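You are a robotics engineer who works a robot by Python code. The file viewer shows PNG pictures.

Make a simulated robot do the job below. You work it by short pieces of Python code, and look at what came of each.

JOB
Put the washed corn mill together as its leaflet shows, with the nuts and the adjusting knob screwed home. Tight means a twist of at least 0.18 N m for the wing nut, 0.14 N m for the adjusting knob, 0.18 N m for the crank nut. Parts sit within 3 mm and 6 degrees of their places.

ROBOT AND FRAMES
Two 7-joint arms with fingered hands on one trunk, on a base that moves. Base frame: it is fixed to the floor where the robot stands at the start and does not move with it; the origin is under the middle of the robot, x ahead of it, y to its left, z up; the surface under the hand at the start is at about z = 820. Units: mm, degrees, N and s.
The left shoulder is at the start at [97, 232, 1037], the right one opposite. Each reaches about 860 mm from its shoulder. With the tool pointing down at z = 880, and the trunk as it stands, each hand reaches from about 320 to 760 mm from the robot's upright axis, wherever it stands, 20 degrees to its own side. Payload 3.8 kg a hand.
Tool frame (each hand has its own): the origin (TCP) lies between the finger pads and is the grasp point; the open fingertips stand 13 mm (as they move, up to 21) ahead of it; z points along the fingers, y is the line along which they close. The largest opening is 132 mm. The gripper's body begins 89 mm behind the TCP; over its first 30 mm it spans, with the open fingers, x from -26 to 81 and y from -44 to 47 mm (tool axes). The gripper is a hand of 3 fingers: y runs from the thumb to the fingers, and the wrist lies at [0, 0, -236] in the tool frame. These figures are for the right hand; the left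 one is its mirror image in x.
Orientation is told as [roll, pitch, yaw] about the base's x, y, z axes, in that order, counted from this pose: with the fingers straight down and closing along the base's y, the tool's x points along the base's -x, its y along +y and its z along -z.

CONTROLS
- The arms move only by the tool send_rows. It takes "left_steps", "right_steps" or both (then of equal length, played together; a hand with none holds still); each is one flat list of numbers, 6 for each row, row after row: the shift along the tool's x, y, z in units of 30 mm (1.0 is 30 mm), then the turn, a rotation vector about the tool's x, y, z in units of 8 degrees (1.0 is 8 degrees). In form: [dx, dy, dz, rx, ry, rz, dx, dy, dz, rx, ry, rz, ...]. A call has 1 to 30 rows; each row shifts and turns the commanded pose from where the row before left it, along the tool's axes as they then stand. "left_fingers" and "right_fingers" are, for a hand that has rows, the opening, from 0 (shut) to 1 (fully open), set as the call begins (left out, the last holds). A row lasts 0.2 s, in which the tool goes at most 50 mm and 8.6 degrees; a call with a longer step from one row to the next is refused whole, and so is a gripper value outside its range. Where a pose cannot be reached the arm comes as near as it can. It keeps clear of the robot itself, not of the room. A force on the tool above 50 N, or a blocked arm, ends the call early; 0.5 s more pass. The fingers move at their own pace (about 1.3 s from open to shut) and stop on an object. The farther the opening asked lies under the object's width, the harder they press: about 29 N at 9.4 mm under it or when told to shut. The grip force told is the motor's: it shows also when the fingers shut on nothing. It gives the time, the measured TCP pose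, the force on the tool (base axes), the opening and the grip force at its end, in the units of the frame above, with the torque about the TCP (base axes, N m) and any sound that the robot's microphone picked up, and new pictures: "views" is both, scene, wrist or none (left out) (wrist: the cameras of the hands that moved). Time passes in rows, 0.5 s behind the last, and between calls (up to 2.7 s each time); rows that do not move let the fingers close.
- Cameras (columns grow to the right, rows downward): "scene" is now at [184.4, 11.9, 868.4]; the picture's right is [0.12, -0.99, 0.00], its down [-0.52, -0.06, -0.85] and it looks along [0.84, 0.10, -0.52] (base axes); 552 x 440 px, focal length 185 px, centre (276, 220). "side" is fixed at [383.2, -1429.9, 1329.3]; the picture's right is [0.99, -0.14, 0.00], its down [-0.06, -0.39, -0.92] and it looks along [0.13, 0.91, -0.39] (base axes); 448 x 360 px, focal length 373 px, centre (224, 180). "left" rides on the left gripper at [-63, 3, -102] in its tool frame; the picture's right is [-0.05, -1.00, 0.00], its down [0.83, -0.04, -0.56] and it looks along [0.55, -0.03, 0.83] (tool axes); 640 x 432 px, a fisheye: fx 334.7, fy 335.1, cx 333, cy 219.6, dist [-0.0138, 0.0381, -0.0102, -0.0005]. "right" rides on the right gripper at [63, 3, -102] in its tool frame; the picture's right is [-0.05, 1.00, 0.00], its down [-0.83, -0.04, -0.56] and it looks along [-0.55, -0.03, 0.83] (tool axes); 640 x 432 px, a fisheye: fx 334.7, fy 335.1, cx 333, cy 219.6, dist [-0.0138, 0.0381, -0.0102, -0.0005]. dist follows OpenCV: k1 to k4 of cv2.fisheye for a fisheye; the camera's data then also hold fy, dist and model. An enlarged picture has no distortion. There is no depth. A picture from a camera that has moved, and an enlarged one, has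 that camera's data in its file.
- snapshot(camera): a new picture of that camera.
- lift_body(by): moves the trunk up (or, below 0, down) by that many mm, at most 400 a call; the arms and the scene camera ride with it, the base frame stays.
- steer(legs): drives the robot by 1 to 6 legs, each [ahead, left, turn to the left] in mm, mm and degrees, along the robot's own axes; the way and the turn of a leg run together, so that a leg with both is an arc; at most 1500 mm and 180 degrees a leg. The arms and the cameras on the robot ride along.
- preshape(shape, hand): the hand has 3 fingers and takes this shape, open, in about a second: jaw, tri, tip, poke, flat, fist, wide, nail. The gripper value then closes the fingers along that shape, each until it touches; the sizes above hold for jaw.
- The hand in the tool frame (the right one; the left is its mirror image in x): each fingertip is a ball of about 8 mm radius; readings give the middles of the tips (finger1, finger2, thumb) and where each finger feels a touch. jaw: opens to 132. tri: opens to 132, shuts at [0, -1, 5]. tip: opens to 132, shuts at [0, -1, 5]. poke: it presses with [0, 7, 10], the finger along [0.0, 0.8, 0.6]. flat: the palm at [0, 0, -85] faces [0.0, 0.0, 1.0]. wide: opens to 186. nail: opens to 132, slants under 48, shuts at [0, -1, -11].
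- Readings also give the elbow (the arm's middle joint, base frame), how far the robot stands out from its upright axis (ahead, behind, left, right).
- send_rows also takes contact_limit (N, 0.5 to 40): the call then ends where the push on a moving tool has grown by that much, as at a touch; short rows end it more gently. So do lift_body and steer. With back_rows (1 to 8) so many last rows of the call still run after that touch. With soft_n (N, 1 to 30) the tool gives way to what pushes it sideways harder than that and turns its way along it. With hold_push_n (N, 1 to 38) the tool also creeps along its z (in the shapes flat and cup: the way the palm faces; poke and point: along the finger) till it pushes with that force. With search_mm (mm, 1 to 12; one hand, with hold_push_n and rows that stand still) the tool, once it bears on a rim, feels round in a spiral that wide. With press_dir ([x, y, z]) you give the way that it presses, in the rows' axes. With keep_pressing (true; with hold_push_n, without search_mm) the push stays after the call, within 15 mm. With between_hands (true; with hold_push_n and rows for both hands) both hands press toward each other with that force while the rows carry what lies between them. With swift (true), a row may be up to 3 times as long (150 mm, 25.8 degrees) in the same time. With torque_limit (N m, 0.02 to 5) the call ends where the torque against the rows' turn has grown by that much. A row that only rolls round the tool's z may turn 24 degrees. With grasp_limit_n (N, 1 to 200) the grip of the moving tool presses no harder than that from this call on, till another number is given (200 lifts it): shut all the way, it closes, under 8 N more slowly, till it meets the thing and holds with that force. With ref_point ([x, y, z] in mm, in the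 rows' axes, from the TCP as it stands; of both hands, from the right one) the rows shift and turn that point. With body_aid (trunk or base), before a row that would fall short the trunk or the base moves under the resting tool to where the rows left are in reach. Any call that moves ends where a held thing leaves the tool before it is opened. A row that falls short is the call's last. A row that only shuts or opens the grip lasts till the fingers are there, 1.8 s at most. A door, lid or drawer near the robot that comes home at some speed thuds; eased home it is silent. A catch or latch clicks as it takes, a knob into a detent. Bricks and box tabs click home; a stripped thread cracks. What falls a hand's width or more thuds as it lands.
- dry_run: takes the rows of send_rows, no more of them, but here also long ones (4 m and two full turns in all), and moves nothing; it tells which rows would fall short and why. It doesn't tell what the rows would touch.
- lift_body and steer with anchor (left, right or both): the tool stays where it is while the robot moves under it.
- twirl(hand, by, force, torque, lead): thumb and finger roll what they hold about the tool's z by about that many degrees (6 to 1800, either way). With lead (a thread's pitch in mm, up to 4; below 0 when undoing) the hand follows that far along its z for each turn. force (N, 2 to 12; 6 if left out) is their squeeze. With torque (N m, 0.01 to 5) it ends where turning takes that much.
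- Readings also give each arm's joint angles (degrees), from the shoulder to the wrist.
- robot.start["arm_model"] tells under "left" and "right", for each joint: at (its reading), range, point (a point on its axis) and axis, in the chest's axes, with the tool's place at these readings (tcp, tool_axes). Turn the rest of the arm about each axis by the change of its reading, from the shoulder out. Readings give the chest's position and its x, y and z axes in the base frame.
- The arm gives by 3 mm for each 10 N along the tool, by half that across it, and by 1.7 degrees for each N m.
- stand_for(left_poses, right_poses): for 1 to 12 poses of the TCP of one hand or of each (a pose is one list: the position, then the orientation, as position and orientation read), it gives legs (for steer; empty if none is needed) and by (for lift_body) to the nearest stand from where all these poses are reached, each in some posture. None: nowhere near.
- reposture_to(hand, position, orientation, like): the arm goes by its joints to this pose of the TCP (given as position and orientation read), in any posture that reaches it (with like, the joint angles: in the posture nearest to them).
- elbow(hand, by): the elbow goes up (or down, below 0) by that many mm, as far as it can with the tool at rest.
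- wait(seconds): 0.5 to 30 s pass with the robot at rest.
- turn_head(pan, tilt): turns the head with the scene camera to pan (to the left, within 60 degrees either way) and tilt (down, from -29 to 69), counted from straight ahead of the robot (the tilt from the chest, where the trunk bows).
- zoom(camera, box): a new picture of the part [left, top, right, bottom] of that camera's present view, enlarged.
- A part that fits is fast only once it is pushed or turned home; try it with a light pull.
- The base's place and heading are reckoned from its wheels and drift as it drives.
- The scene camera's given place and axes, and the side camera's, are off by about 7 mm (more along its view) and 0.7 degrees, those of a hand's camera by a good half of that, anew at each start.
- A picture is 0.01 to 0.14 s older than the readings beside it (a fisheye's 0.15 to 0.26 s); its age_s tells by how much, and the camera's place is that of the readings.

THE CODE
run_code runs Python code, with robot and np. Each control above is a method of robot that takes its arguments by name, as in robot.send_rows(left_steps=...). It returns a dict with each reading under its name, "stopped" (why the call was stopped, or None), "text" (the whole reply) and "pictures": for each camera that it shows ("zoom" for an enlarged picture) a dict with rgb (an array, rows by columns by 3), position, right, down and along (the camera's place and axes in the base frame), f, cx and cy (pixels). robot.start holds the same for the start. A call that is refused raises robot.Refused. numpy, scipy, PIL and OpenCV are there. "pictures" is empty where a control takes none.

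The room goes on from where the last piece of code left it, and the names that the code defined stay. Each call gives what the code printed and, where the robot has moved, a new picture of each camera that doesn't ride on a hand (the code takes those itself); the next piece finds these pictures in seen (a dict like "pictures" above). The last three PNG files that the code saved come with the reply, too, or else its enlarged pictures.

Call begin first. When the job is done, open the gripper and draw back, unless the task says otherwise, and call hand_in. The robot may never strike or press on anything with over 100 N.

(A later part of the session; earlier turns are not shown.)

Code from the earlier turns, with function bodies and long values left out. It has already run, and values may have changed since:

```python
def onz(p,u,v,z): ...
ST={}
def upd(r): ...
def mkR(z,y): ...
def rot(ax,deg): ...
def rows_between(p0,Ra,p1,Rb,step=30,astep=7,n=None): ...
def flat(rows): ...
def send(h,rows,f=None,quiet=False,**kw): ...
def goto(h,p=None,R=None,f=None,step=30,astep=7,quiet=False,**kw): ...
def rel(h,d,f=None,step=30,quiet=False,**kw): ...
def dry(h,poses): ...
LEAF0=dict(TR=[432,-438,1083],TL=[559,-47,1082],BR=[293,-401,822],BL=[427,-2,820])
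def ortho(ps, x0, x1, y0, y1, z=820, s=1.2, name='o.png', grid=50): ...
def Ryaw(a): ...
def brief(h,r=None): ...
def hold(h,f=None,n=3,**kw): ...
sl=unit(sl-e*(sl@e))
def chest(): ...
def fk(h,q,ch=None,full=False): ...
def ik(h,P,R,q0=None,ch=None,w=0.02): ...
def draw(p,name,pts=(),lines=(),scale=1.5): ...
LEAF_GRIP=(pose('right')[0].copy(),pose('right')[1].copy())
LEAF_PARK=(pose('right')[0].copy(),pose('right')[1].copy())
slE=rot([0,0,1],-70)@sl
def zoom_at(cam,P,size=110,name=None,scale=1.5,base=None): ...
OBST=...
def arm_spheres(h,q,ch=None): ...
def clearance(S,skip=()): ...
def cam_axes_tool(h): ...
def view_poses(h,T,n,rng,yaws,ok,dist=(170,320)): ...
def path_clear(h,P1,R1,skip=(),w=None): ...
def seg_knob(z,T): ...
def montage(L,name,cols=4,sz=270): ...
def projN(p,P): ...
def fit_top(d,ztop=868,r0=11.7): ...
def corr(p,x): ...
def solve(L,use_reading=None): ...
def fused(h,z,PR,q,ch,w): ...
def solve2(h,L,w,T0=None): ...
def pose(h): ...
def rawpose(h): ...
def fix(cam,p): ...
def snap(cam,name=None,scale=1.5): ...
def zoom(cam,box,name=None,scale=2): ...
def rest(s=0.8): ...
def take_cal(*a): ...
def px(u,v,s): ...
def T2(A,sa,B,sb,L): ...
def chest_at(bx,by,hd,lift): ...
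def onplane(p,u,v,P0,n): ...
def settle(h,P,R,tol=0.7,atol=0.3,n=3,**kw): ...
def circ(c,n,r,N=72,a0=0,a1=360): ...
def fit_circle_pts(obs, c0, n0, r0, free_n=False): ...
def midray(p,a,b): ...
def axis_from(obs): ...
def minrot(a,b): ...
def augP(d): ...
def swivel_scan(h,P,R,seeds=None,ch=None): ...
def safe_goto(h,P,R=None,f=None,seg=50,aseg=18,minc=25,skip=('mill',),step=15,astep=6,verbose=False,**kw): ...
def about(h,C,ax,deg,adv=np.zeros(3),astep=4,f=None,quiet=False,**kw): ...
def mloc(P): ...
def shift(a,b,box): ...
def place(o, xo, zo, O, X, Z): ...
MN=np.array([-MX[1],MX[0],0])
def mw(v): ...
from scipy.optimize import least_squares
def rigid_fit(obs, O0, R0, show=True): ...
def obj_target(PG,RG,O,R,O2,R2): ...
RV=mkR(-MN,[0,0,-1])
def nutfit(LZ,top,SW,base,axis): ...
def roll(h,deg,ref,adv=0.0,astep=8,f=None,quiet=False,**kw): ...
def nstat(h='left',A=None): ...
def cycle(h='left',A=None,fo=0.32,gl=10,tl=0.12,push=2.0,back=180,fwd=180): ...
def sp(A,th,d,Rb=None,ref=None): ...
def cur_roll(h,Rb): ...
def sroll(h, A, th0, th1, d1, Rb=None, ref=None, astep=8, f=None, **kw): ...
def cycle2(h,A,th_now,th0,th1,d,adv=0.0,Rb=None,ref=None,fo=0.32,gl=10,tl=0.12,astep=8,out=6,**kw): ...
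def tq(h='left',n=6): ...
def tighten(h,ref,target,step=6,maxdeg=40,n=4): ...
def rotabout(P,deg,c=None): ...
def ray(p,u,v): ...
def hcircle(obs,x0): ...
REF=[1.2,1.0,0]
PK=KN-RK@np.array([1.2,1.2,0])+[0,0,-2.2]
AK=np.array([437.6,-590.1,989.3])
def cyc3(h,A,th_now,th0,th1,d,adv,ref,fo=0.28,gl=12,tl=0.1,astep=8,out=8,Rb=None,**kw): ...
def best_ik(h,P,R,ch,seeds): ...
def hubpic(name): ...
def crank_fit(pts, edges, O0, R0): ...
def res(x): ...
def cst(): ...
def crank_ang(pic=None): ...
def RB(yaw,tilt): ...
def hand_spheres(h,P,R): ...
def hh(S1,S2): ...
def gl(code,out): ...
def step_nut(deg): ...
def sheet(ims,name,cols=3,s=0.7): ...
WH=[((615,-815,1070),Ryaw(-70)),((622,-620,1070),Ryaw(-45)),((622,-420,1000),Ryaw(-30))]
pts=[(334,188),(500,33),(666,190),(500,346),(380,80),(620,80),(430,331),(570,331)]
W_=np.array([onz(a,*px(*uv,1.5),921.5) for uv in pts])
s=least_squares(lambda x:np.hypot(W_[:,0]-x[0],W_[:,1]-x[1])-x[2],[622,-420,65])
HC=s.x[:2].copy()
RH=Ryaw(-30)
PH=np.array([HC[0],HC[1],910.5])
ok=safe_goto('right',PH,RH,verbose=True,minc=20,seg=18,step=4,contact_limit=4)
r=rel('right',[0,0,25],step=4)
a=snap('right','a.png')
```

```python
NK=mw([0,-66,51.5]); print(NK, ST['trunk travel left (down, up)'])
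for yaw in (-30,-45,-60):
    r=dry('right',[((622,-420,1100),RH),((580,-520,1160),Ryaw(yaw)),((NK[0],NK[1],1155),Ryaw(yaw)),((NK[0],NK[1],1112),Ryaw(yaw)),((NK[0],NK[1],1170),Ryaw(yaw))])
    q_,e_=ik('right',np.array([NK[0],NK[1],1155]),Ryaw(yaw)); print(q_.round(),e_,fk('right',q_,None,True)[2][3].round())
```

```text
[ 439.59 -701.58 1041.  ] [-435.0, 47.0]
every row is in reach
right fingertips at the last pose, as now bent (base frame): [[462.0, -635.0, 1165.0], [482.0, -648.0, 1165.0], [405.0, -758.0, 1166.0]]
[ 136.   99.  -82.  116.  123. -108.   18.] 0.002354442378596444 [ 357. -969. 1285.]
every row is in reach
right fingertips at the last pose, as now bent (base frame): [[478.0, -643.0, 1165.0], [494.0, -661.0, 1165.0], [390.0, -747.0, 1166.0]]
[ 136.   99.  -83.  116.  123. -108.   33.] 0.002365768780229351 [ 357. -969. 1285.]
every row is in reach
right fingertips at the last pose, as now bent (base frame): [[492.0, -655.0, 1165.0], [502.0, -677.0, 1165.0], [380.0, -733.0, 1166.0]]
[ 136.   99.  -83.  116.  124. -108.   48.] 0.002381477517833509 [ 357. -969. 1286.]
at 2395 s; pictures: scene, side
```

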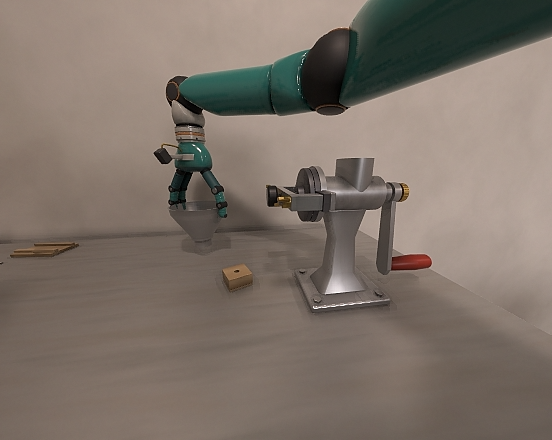

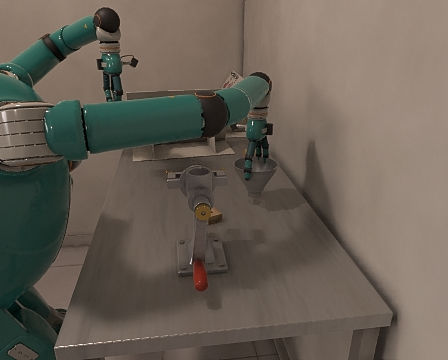

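```python
ok=True
for P_ in [(615,-430,1090),(575,-525,1160),(NK[0],NK[1],1158)]:
    if ok: ok=safe_goto('right',P_,RH,verbose=True,minc=30,step=10)
rest(0.8); settle('right',np.array([NK[0],NK[1],1156]),RH); rest(0.5); print(ST['right_mean force'])
a=zoom_at('right',NK+np.array([0,0,20]),size=130,name='a.png'); b=zoom_at('scene',NK+np.array([0,0,20]),size=90,name='b.png'); c=zoom_at('side',NK+np.array([0,0,20]),size=70,name='c.png')
```

```text
[106.  39. -67.  51.  88. -98.   2.] [455.0, -672.0, 1176.0] (72.9, 'mill') 1.0
[ 109.   40.  -65.   50.   89. -101.    2.] [452.4, -667.3, 1190.6] (91.7, 'mill') 1.8
[ 113.   39.  -64.   47.   89. -105.    1.] [449.9, -660.3, 1211.5] (111.9, 'mill') 2.1
[ 117.   38.  -65.   42.   90. -108.   -1.] [439.3, -652.7, 1236.8] (136.3, 'mill') 2.0
right: p=[ 613.8 -429.1 1091.1] o=[  0.   -0.1 -30.2] F=[ 0.  -0.3 -1.9] T=[ 0.01 -0.02 -0.01] w=119.4 g=20.6 q=[ 117   38  -65   42   90 -108   -1] | right_touch: [[11.1, 63.4, -9.8], [-11.4, 61.6, -5.8], [-0.5, -61.7, -12.2]] | stops so far: 2
   elbow [439.3, -652.7, 1236.8] (136.3, 'mill')
[ 117.   46.  -66.   54.   95. -110.    3.] [449.6, -696.4, 1249.0] (140.0, 'mill') 1.6
[ 123.   54.  -74.   62.  104. -108.    6.] [445.7, -736.7, 1273.7] (149.1, 'mill') 1.3
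[ 127.   61.  -78.   68.  109. -109.    6.] [439.2, -769.5, 1290.9] (159.3, 'mill') 2.2
right: p=[ 576.9 -524.9 1161.2] o=[  0.2   0.1 -29.7] F=[ 0.4  0.2 -2.5] T=[-0.03  0.01  0.03] w=119.3 g=19.9 q=[ 127   61  -78   68  109 -109    6] | right_touch: [[10.9, 63.5, -9.6], [-10.6, 61.0, -5.7], [-0.5, -62.6, -11.8]] | stops so far: 2
   elbow [439.2, -769.5, 1290.9] (159.3, 'mill')
[ 131.   69.  -83.   81.  114. -106.   10.] [430.4, -816.6, 1301.2] (167.9, 'mill') 1.1
[ 131.   77.  -81.   92.  116. -107.   14.] [419.9, -859.2, 1295.9] (172.1, 'mill') 2.0
[ 130.   84.  -79.  101.  118. -107.   16.] [404.4, -896.7, 1294.2] (181.3, 'mill') 2.9
[ 130.   91.  -78.  108.  121. -108.   18.] [384.9, -936.6, 1290.5] (189.4, 'mill') 1.3
[ 131.   98.  -75.  115.  124. -109.   19.] [363.9, -965.5, 1279.9] (198.4, 'mill') 3.4
right: p=[ 437.2 -698.7 1158.5] o=[ -0.1   0.  -30.2] F=[ 0.1 -0.4 -2.4] T=[ 0.02 -0.01 -0.01] w=118.6 g=20.1 q=[ 131   98  -75  115  124 -109   19] | right_touch: [[10.4, 63.0, -8.5], [-10.6, 60.8, -5.5], [-0.4, -62.2, -11.9]] | stops so far: 2
   elbow [363.9, -965.5, 1279.9] (198.4, 'mill')
err [-0.14 -0.26  0.22] [-0.07  0.11 -0.21]
[-0.02, 0.04, -2.72]
at 2413 s; pictures: scene, side, a.png, b.png, c.png
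```

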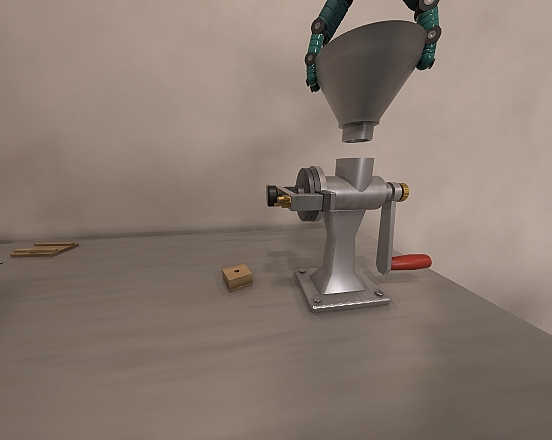

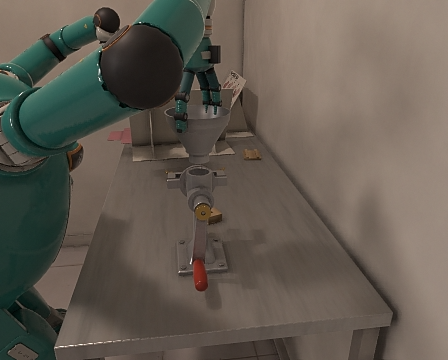

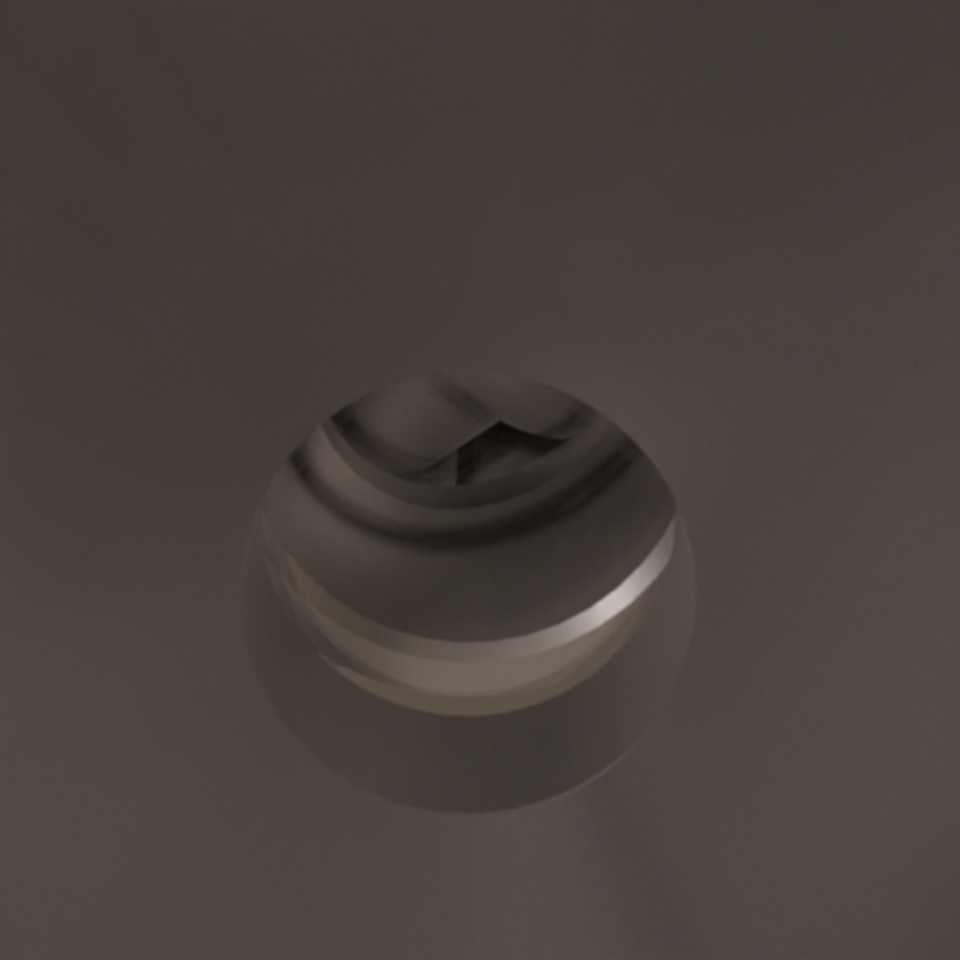

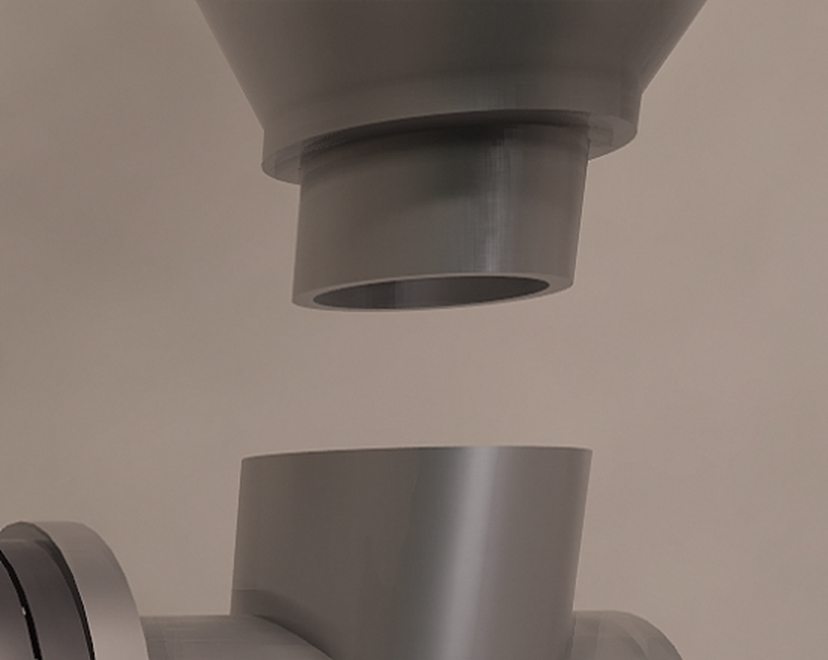

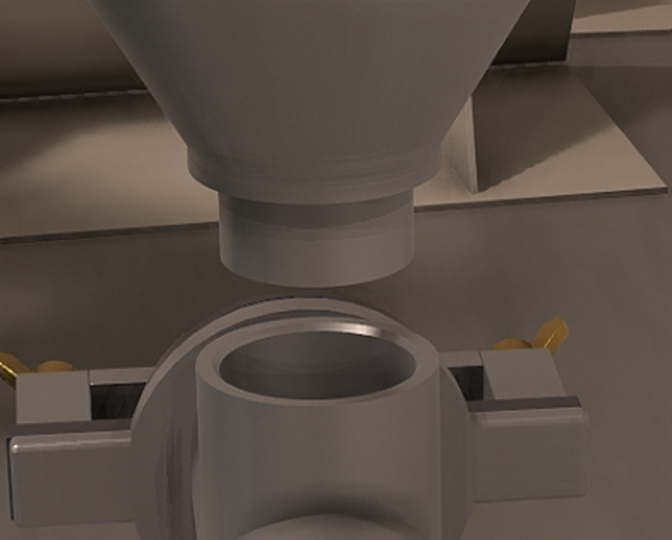

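```python
goto('right',(NK[0],NK[1],1138),RH,step=4,quiet=True); rest(0.5); settle('right',np.array([NK[0],NK[1],1137]),RH,tol=0.5)
r=rel('right',[0,0,-30],step=1.5,contact_limit=3); rest(0.8); print(pose('right')[0],ST['right_mean force'],ST['right_ft_torque'])
b=zoom_at('scene',NK+np.array([0,0,10]),size=90,name='b.png'); c=zoom_at('side',NK+np.array([0,0,10]),size=70,name='c.png')
```

```text
err [-1.3   0.69 -1.03] [-0.15  0.18  0.29]
right: p=[ 440.5 -700.7 1111.2] o=[ -0.1   0.  -29.8] F=[ 0.5 -0.4 -2.1] T=[ 0.    0.03 -0.03] w=118.4 g=20.0 q=[ 125  101  -77  121  120 -103   18] | right_touch: [[10.7, 62.9, -8.0], [-11.6, 61.4, -4.0], [0.3, -61.4, -12.0]] | stops so far: 2 | stopped in row 19 (right hand): the force on the tool changed by as much as was asked; the commanded pose now lies on the row's line, as far along as the tool got
[ 439.16 -700.26 1111.83] [0.1, -0.06, -1.75] [-0.03, -0.02, 0.01]
at 2422 s; pictures: scene, side, b.png, c.png
```

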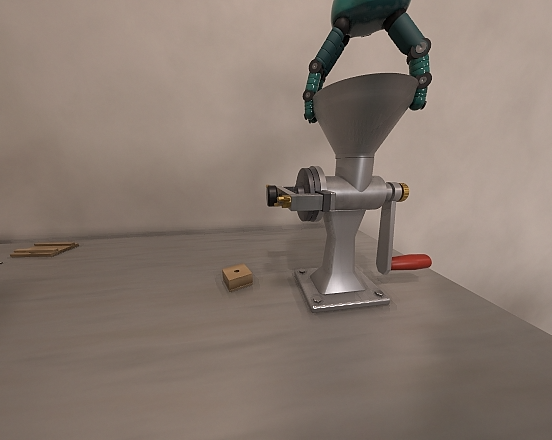

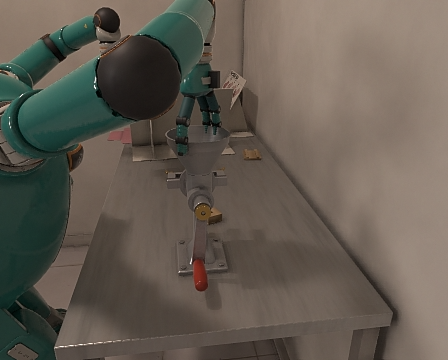

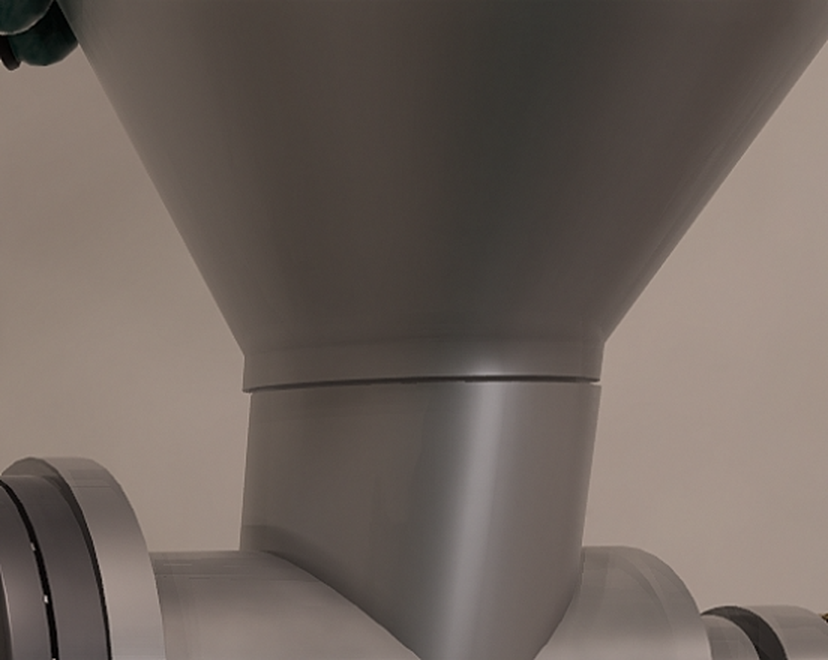

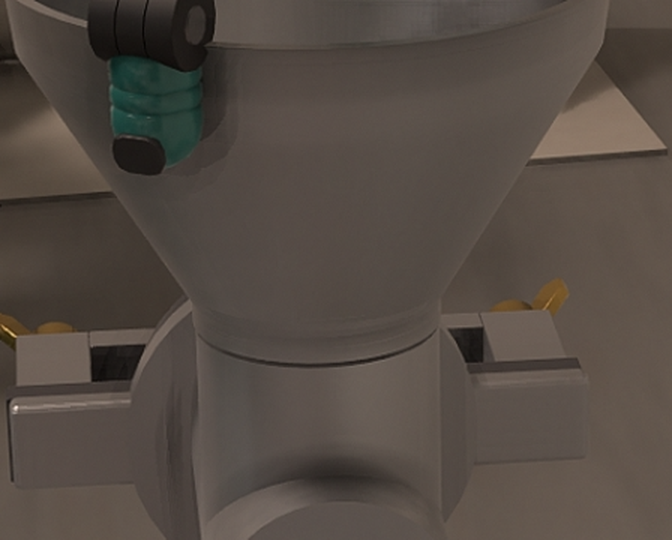

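```python
r=hold('right',n=6,hold_push_n=4); rest(0.6); print(pose('right')[0],ST['right_mean force'])
for f_ in (0.66,0.70,0.76,0.88): r=hold('right',f=f_,n=3,grasp_limit_n=4,quiet=True); print(ST['right_gripper_width'],r.get('heard'))
r=rel('right',[0,0,55],step=5,contact_limit=3); rest(0.6); print(ST['right_mean force'])
a=snap('right','a.png'); b=zoom_at('scene',NK+np.array([0,0,10]),size=90,name='b.png'); c=zoom_at('side',NK+np.array([0,0,10]),size=90,name='c.png')
```

```text
right: p=[ 440.4 -700.8 1110.9] o=[  0.    0.  -29.8] F=[ 0.1 -0.5  0.9] T=[0.02 0.   0.02] w=118.3 g=20.1 q=[ 125  101  -76  121  120 -103   18] | right_touch: [[11.6, 63.2, -8.1], [-10.6, 60.5, -5.3], [0.7, -62.6, -11.8]] | stops so far: 2
[ 438.99 -700.47 1111.31] [0.1, -0.14, 0.77]
123.7 None
128.6 None
139.4 None
164.3 None
right: p=[ 439.9 -700.6 1166. ] o=[  0.    0.1 -29.8] F=[-0.6  0.3  0. ] T=[0.   0.04 0.04] w=164.3 g=0.1 q=[ 129   98  -72  114  124 -111   19] | stops so far: 2
[-0.09, -0.14, -0.04]
at 2432 s; pictures: scene, side, a.png, b.png, c.png
```

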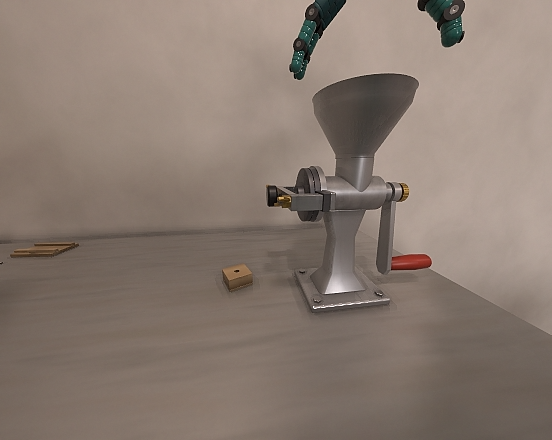

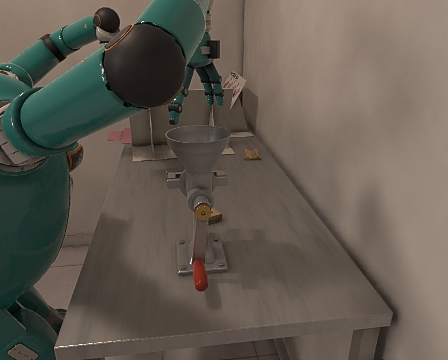

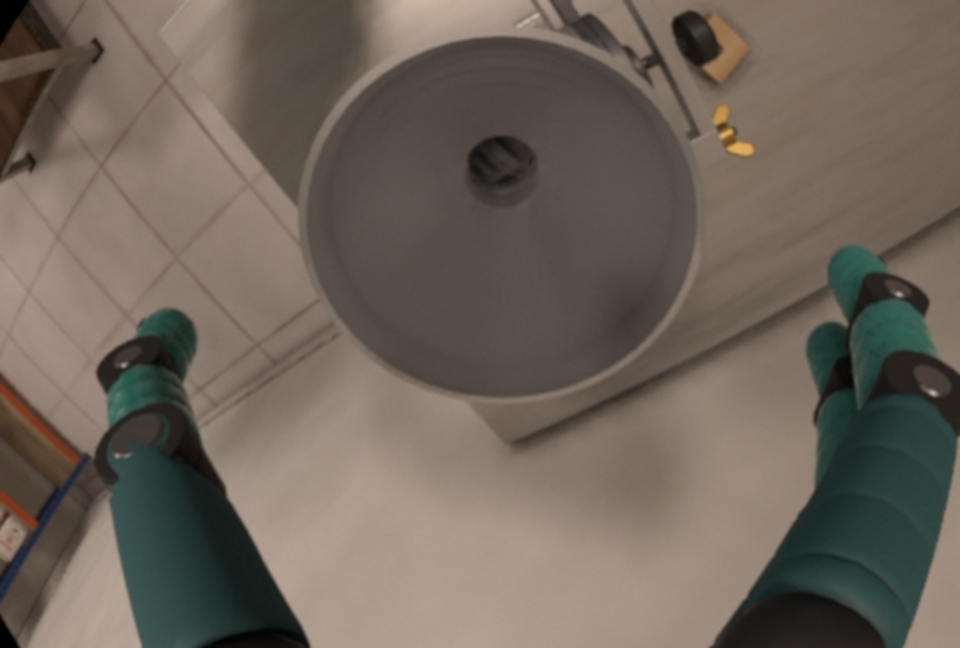

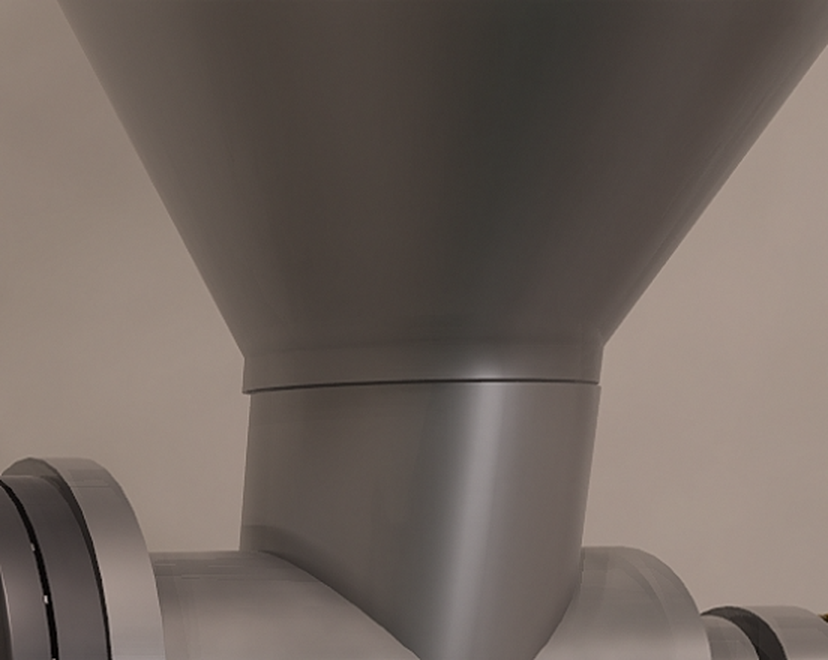

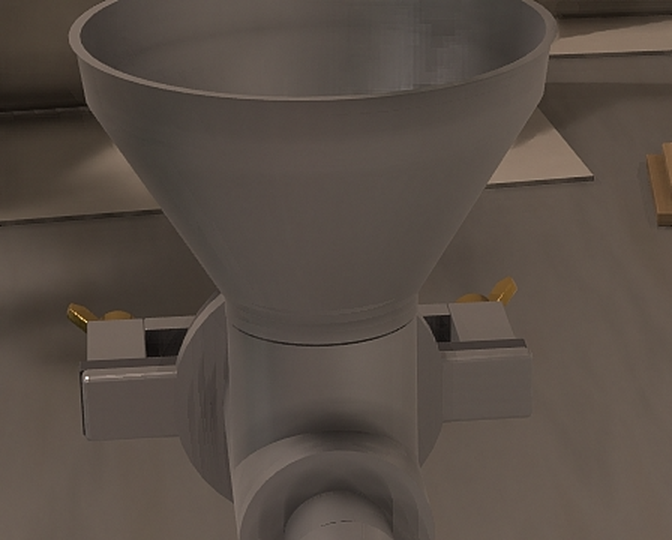

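```python
OBST['hopper']=([373,-768,1041],[506,-635,1124]); OBST['knob']=([455,-545,820],[510,-485,850])
r=dry('right',[((300,-830,1165),Ryaw(-30))])
ok=safe_goto('right',(300,-830,1165),Ryaw(-30),verbose=True,minc=30)
r=upd(robot.preshape(shape='jaw',hand='right')); hold('right',f=0.3,n=4,grasp_limit_n=200)
print(RV.round(2), REF)
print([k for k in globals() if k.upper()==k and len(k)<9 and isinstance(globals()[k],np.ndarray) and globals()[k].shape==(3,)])
for P_ in [(436,-500,990),(437,-572,990)]:
    q_,e_=ik('left',np.array(P_,float),RV,[20,50,-40,90,-140,90,0]); print(q_.round(),e_,fk('left',q_,None,True)[2][3].round(),clearance(arm_spheres('left',q_)))
r=dry('left',[((330,-380,1090),rot([1,0,0],45)@RV),((436,-480,1000),RV)])
```

```text
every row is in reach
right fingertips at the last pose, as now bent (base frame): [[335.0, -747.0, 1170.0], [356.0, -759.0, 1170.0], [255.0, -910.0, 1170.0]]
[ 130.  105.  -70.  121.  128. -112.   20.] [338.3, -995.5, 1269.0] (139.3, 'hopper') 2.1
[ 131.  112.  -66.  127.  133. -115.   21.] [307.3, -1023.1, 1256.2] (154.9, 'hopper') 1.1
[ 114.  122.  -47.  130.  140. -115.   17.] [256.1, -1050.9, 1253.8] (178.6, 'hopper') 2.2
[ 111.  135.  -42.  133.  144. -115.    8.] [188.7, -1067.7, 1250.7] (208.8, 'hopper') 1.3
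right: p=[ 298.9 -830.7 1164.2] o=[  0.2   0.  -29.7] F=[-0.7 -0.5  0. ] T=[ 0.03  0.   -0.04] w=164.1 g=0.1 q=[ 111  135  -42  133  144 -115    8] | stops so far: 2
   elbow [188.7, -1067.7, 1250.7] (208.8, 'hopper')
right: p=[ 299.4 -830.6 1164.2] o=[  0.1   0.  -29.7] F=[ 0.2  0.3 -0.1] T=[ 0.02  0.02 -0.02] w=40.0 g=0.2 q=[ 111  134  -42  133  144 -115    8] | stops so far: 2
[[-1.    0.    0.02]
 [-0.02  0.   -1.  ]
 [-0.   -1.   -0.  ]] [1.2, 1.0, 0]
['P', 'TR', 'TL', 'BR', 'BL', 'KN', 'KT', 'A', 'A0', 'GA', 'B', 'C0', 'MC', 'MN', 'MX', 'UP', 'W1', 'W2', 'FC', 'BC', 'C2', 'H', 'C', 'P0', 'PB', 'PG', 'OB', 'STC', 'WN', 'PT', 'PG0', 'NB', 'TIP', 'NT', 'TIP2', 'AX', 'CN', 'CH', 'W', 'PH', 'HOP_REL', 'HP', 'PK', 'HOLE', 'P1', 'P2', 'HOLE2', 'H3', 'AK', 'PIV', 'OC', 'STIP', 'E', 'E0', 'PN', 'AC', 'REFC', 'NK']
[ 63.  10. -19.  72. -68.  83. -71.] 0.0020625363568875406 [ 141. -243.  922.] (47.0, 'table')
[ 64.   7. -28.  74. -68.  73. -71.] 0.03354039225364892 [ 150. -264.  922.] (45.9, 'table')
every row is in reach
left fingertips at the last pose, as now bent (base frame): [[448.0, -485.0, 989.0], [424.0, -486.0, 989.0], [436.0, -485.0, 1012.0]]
at 2441 s; pictures: scene, side
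```

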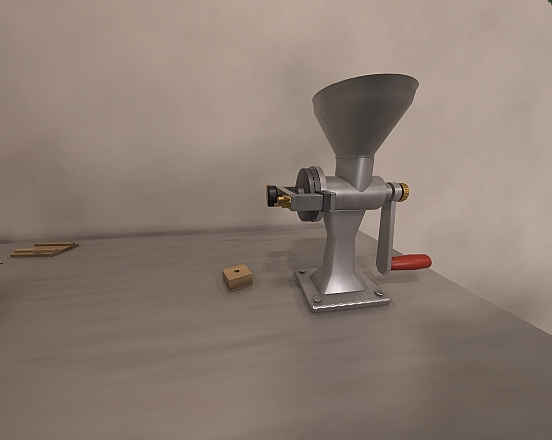

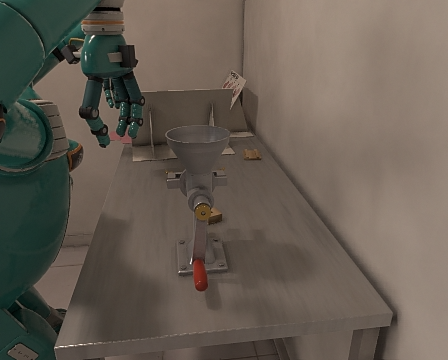

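```python
print(AK,PK,mloc(AK))
hold('left',f=0.45,n=3,quiet=True)
ok=safe_goto('left',(330,-380,1090),rot([1,0,0],45)@RV,verbose=True,minc=30)
if ok: ok=safe_goto('left',(436,-490,995),RV,verbose=True,minc=30)
rest(0.8)
a=snap('left','a.png'); b=zoom_at('left',mw([0,55,0]),size=260,name='b.png'); c=zoom_at('scene',mw([0,35,0]),size=90,name='c.png')
```

```text
[ 437.6 -590.1  989.3] [ 481.9 -511.1  862.8] [ 0.  45.5 -0.2]
[106.  75. -53. 118. -60.  97. -24.] [18.9, -42.0, 1231.0] (203.6, 'leaf2') 1.0
[102.  70. -50. 114. -58.  90. -31.] [34.1, -46.7, 1209.1] (177.8, 'leaf2') 1.3
[ 98.  65. -49. 109. -54.  84. -40.] [63.3, -50.3, 1184.7] (149.9, 'leaf2') 1.2
[ 94.  58. -47. 103. -52.  79. -48.] [90.1, -61.3, 1153.6] (121.9, 'leaf2') 0.9
left: p=[ 330.5 -379.9 1090.3] o=[-44.9  -0.8   0.7] F=[ 0.6 -0.4  0. ] T=[0.01 0.02 0.04] w=58.2 g=0.1 q=[ 94  58 -47 103 -52  79 -48] | stops so far: 2
   elbow [90.1, -61.3, 1153.6] (121.9, 'leaf2')
[ 87.  52. -46.  99. -51.  73. -54.] [102.7, -73.6, 1108.9] (109.4, 'leaf2') 1.5
[ 81.  44. -45.  93. -48.  69. -61.] [119.1, -92.4, 1057.0] (117.0, 'leaf2') 2.1
[ 76.  36. -45.  84. -45.  67. -71.] [132.1, -128.1, 1013.3] (118.9, 'leaf') 1.5
[ 71.  25. -43.  72. -41.  69. -82.] [146.7, -171.9, 973.0] (96.0, 'table') 2.0
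left: p=[ 436.4 -491.9  995.7] o=[-90.2   0.    1. ] F=[-1.1  1.1  0.3] T=[-0.01  0.02 -0.02] w=58.2 g=0.0 q=[ 71  25 -43  72 -41  69 -82] | stops so far: 2
   elbow [146.7, -171.9, 973.0] (96.0, 'table')
at 2452 s; pictures: scene, side, a.png, b.png, c.png
```

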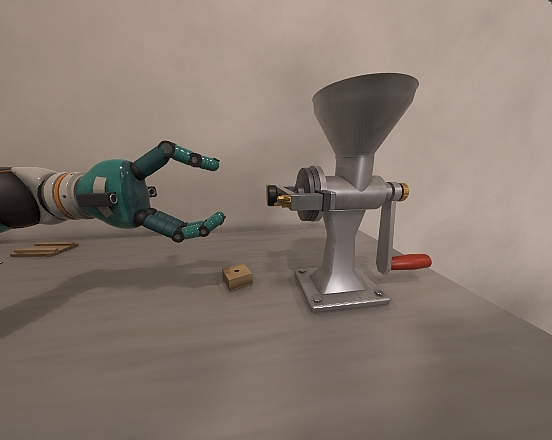

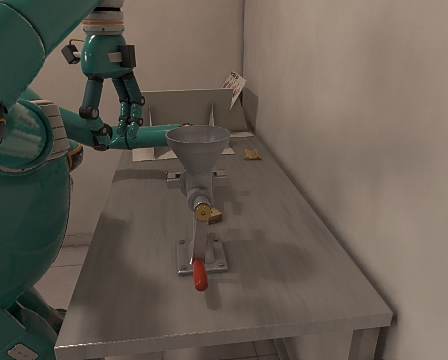

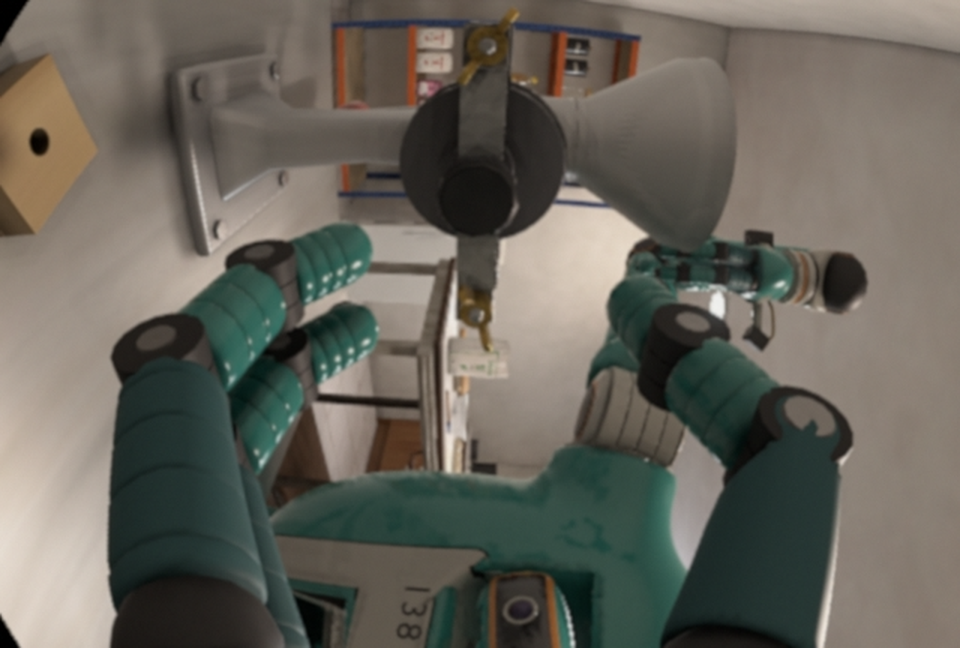

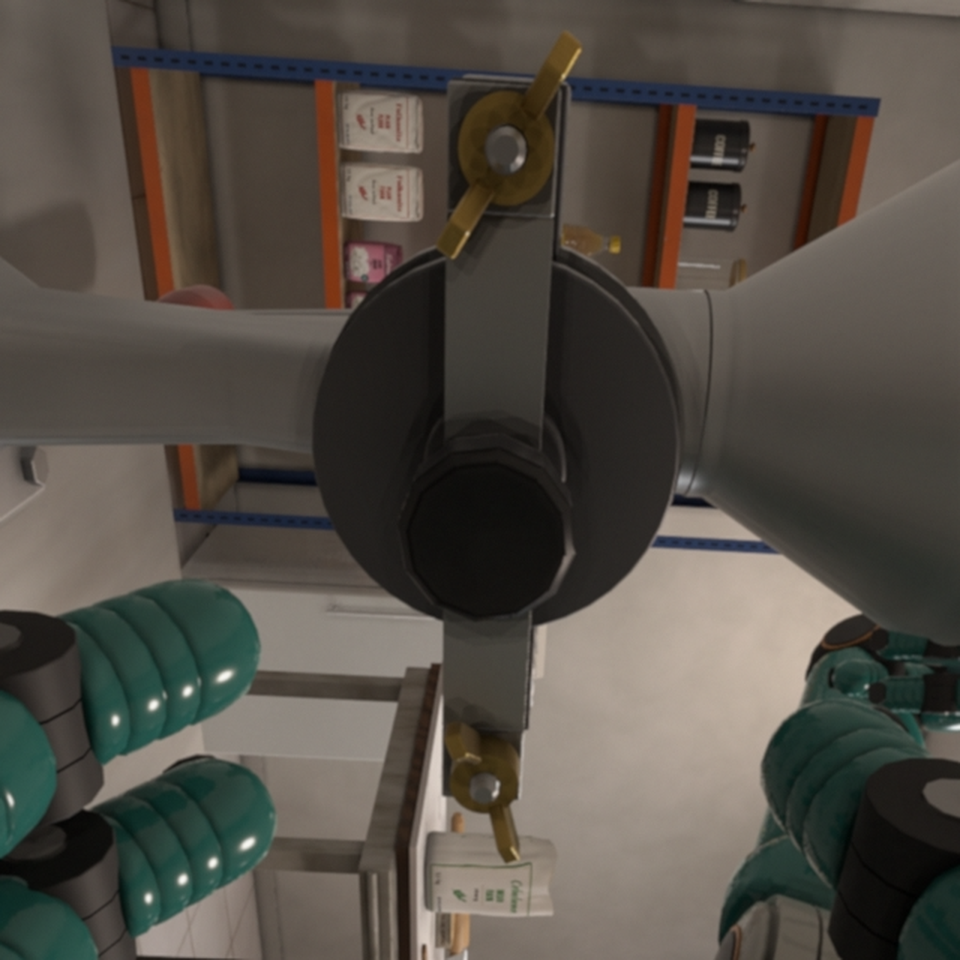

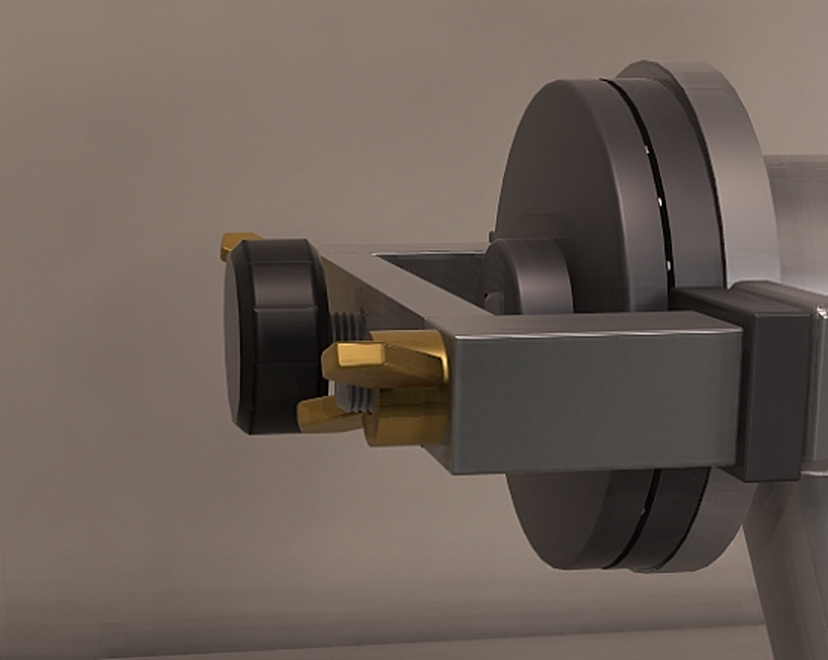

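```python
o_=T2(b,1.5,c,1.5,{'face':((484,540),(235,338))}); KF=o_['face']; print(mloc(KF))
print(onplane(b,*px(484,540,1.5),KF,MN))
```

```text
face [ 437.88 -570.54  988.79] [0.25, 0.25]
[ 0.6 65.1 -0.7]
[ 437.85 -570.54  988.54]
at 2452 s; pictures: none, as the robot has not moved
```

```python
REFK=np.array([0,1.5,0.]); P_,R_=sp(KF,0,0.5,RV,REFK)
goto('left',P_+MN*18,R_,step=8,quiet=True); rest(0.5); settle('left',P_+MN*18,R_)
r=goto('left',P_,R_,step=2,contact_limit=3,quiet=True); rest(0.5); settle('left',P_,R_,tol=0.5)
r=hold('left',f=0.0,n=5,grasp_limit_n=16); rest(0.5); print(tq('left',4),ST['left_mean force'])
ims=[np.asarray(zoom_at('scene',mw([0,55,0]),size=46)['rgb'])]
for i in range(6):
    r=roll('left',2,REFK,astep=2,quiet=True,torque_limit=0.15); t=tq('left',4)
    print('roll %.1f'%cur_roll('left',RV),t,np.round(ST['left_mean force'],1),ST['left_gripper_width'],ST['left_touch'],r.get('heard'))
    ims.append(np.asarray(zoom_at('scene',mw([0,55,0]),size=46)['rgb']))
    if -t[0]>0.19: break
sheet([ims[0],ims[-1]],'a.png',cols=2,s=1.2)
```

```text
err [ 0.33 -0.05 -0.06] [-0.18 -0.03  0.  ]
err [0.1 0.1 0.2] [-0.11  0.03 -0.08]
left: p=[ 437.3 -570.3  992.4] o=[-90.3   0.    1. ] F=[ 1.  -0.4  3.5] T=[-0.03  0.06  0.03] w=22.8 g=16.0 q=[ 72  18 -46  74 -45  60 -80] | left_touch: [[-8.6, 14.7, 5.0], [8.1, 15.8, 4.5], [1.3, -13.7, 3.7]] | stops so far: 2
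(np.float64(-0.05), np.float64(0.028)) [0.53, -1.22, 2.33]
roll 1.7 (np.float64(-0.153), np.float64(0.025)) [ 0.6 -1.4  3.5] 22.8 [[-8.9, 16.1, 4.7], [7.1, 16.2, 4.8], [0.7, -13.0, 3.9]] None
roll 3.3 (np.float64(-0.241), np.float64(0.018)) [ 0.3 -1.   3.5] 22.8 [[-8.6, 16.0, 4.9], [7.7, 16.8, 5.4], [0.9, -13.2, 3.8]] None
at 2468 s; pictures: scene, side, a.png
```

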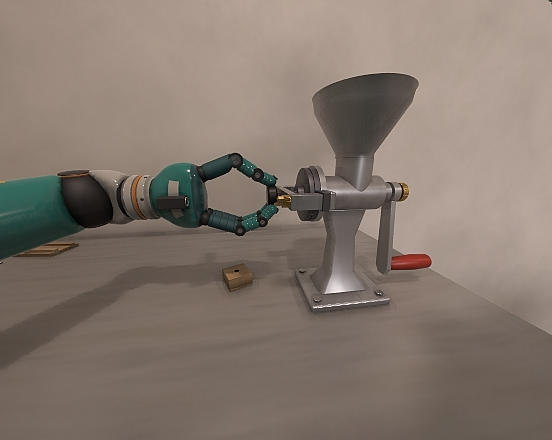

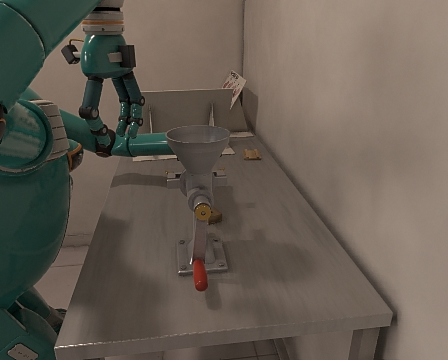

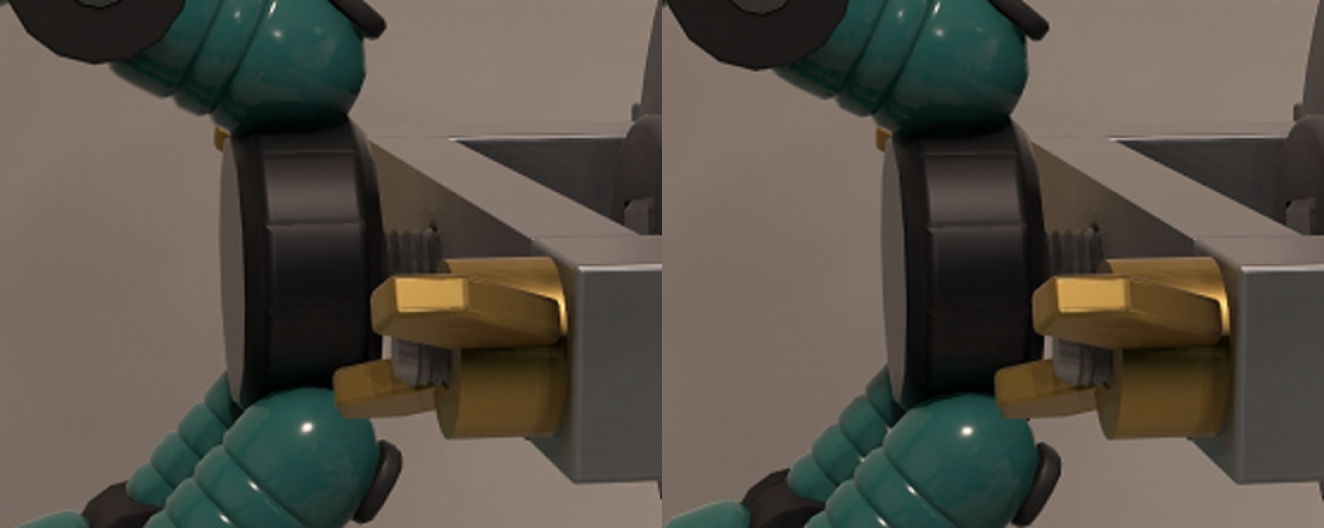

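```python
r=roll('left',-2.5,REFK,astep=2,quiet=True)
hold('left',f=0.45,n=4,quiet=True); rel('left',MN*75,step=6,quiet=True)
ok=safe_goto('left',(330,-380,1090),rot([1,0,0],45)@RV,minc=30)
bx,by,bh=ST['robot x, y, heading']; Rz_=rot([0,0,1],bh)
PLT=np.array([bx,by,0])+Rz_@np.array([215,370,1165.]); print(PLT)
r=dry('left',[((200,-250,1140),Ryaw(30)),(PLT,Ryaw(bh+30))])
if ok: ok=safe_goto('left',(200,-250,1140),Ryaw(30),minc=30)
if ok: ok=safe_goto('left',PLT,Ryaw(bh+30),minc=30,verbose=True)
hold('left',f=0.3,n=2,quiet=True)
print(ST['stands out'],ST['robot x, y, heading'])
print(LEAF_GRIP,LEAF_PARK,LEAF0,slE,sl)
```

```text
left: p=[ 329.4 -380.  1089.7] o=[-45.1  -0.6   1.2] F=[ 0.   0.  -0.4] T=[-0.02 -0.02 -0.02] w=59.1 g=0.1 q=[ 94  58 -48 103 -52  79 -48] | stops so far: 2
   elbow [84.4, -60.3, 1154.7] (124.6, 'leaf2')
[  -0.09 -153.57 1165.  ]
every row is in reach
left fingertips at the last pose, as now bent (base frame): [[-23.0, -121.0, 1160.0], [-36.0, -141.0, 1160.0], [34.0, -172.0, 1161.0]]
left: p=[ 201.5 -249.1 1140.5] o=[ 0.1  0.  29.6] F=[ 0.1  0.1 -0.4] T=[ 0.03 -0.02  0.01] w=59.1 g=0.0 q=[117  77 -54 120 -56 108 -10] | stops so far: 2
   elbow [5.0, -49.6, 1266.7] (236.4, 'leaf2')
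[117.  86. -54. 124. -52. 108.  -8.] [-45.0, -43.5, 1272.0] (275.6, 'leaf2') 0.3
[117.  95. -51. 127. -48. 109.  -8.] [-100.1, -42.0, 1269.1] (314.6, 'leaf2') 2.0
[116. 105. -50. 130. -45. 111.  -9.] [-152.3, -54.5, 1266.1] (345.2, 'leaf2') 2.4
[115. 115. -49. 130. -43. 113. -11.] [-206.8, -70.3, 1258.0] (371.8, 'leaf2') 2.1
[113. 125. -48. 129. -43. 115. -17.] [-256.4, -99.3, 1254.7] (395.0, 'leaf2') 1.7
left: p=[  -1.1 -152.7 1164.5] o=[-0.1 -0.1 57.2] F=[ 0.3  0.4 -0.1] T=[-0.01  0.06  0.  ] w=59.1 g=0.1 q=[113 125 -48 129 -43 115 -17] | stops so far: 2
   elbow [-256.4, -99.3, 1254.7] (395.0, 'leaf2')
[293.0, 280.0, 615.0, 604.0] [-20.6, -581.0, 27.4]
(array([ 502.5, -240.9, 1067.2]), array([[ 0.56,  0.83, -0.08],
       [ 0.55, -0.3 ,  0.78],
       [ 0.62, -0.48, -0.62]])) (array([ 427.1,   66.3, 1066.3]), array([[ 0.71,  0.  ,  0.7 ],
       [-0.33, -0.88,  0.34],
       [ 0.62, -0.48, -0.63]])) {'TR': [432, -438, 1083], 'TL': [559, -47, 1082], 'BR': [293, -401, 822], 'BL': [427, -2, 820]} [-0.    0.48 -0.87] [-0.46  0.16 -0.87]
at 2490 s; pictures: scene, side
```

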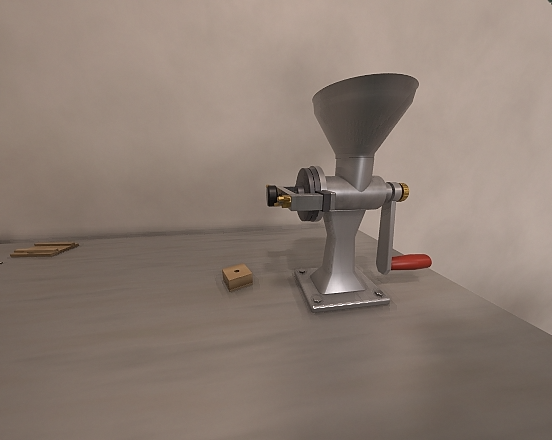

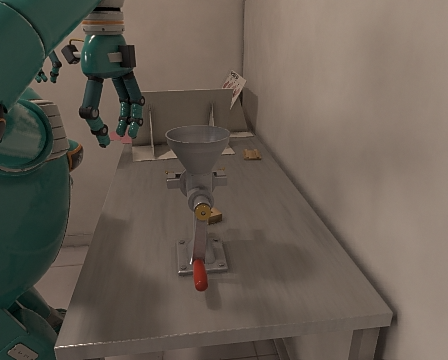

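```python
r=upd(robot.lift_body(by=45)); print(r['stopped'],ST['trunk travel left (down, up)'],ST['left_position'],ST['right_position'])
r=upd(robot.steer(legs=[[0,0,-27.4]])); print(r['stopped'],ST['robot x, y, heading'],ST['left_position'],ST['right_position'],ST['stands out'])
bx,by,bh=ST['robot x, y, heading']
d_=rot([0,0,1],-bh)@np.array([-21-bx,-300-by,0])
r=upd(robot.steer(legs=[[float(d_[0]),float(d_[1]),float(-bh)]])); print(r['stopped'],ST['robot x, y, heading'],ST['left_position'],ST['right_position'])
r=upd(robot.turn_head(pan=15,tilt=15))
```

```text
None [-480.0, 2.0] [0.7, -153.7, 1208.3] [301.5, -830.5, 1209.8]
None [-16.9, -584.8, 0.3] [194.7, -209.5, 1209.1] [150.4, -949.6, 1208.6] [293.0, 280.0, 607.0, 585.0]
None [-25.3, -290.0, 0.4] [189.0, 83.1, 1208.6] [146.0, -657.2, 1210.5]
at 2497 s; pictures: scene, side
```

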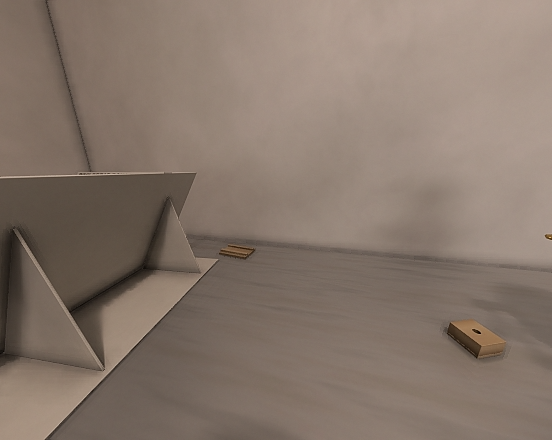

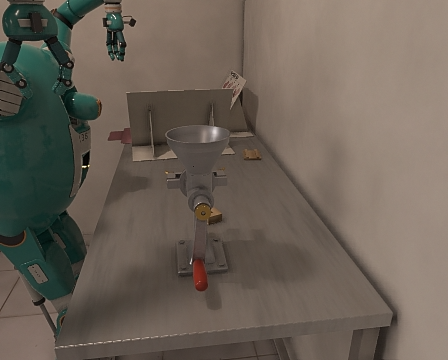

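```python
SC1=snap('scene')
bx,by,bh=ST['robot x, y, heading']
d_=rot([0,0,1],-bh)@np.array([-19-bx,-5-by,0])
r=upd(robot.steer(legs=[[float(d_[0]),float(d_[1]),float(-bh)]])); print(r['stopped'],ST['robot x, y, heading'],ST['left_position'],ST['right_position'])
r=upd(robot.turn_head(pan=0,tilt=10))
a=snap('scene','a.png',scale=2); b=zoom_at('side',np.array([430,60,950.]),size=170,name='b.png',scale=2); c=snap('left','c.png')
```

```text
None [-10.3, -3.3, 0.1] [201.1, 367.7, 1209.4] [155.2, -372.2, 1209.6]
at 2501 s; pictures: scene, side, a.png, b.png, c.png
```

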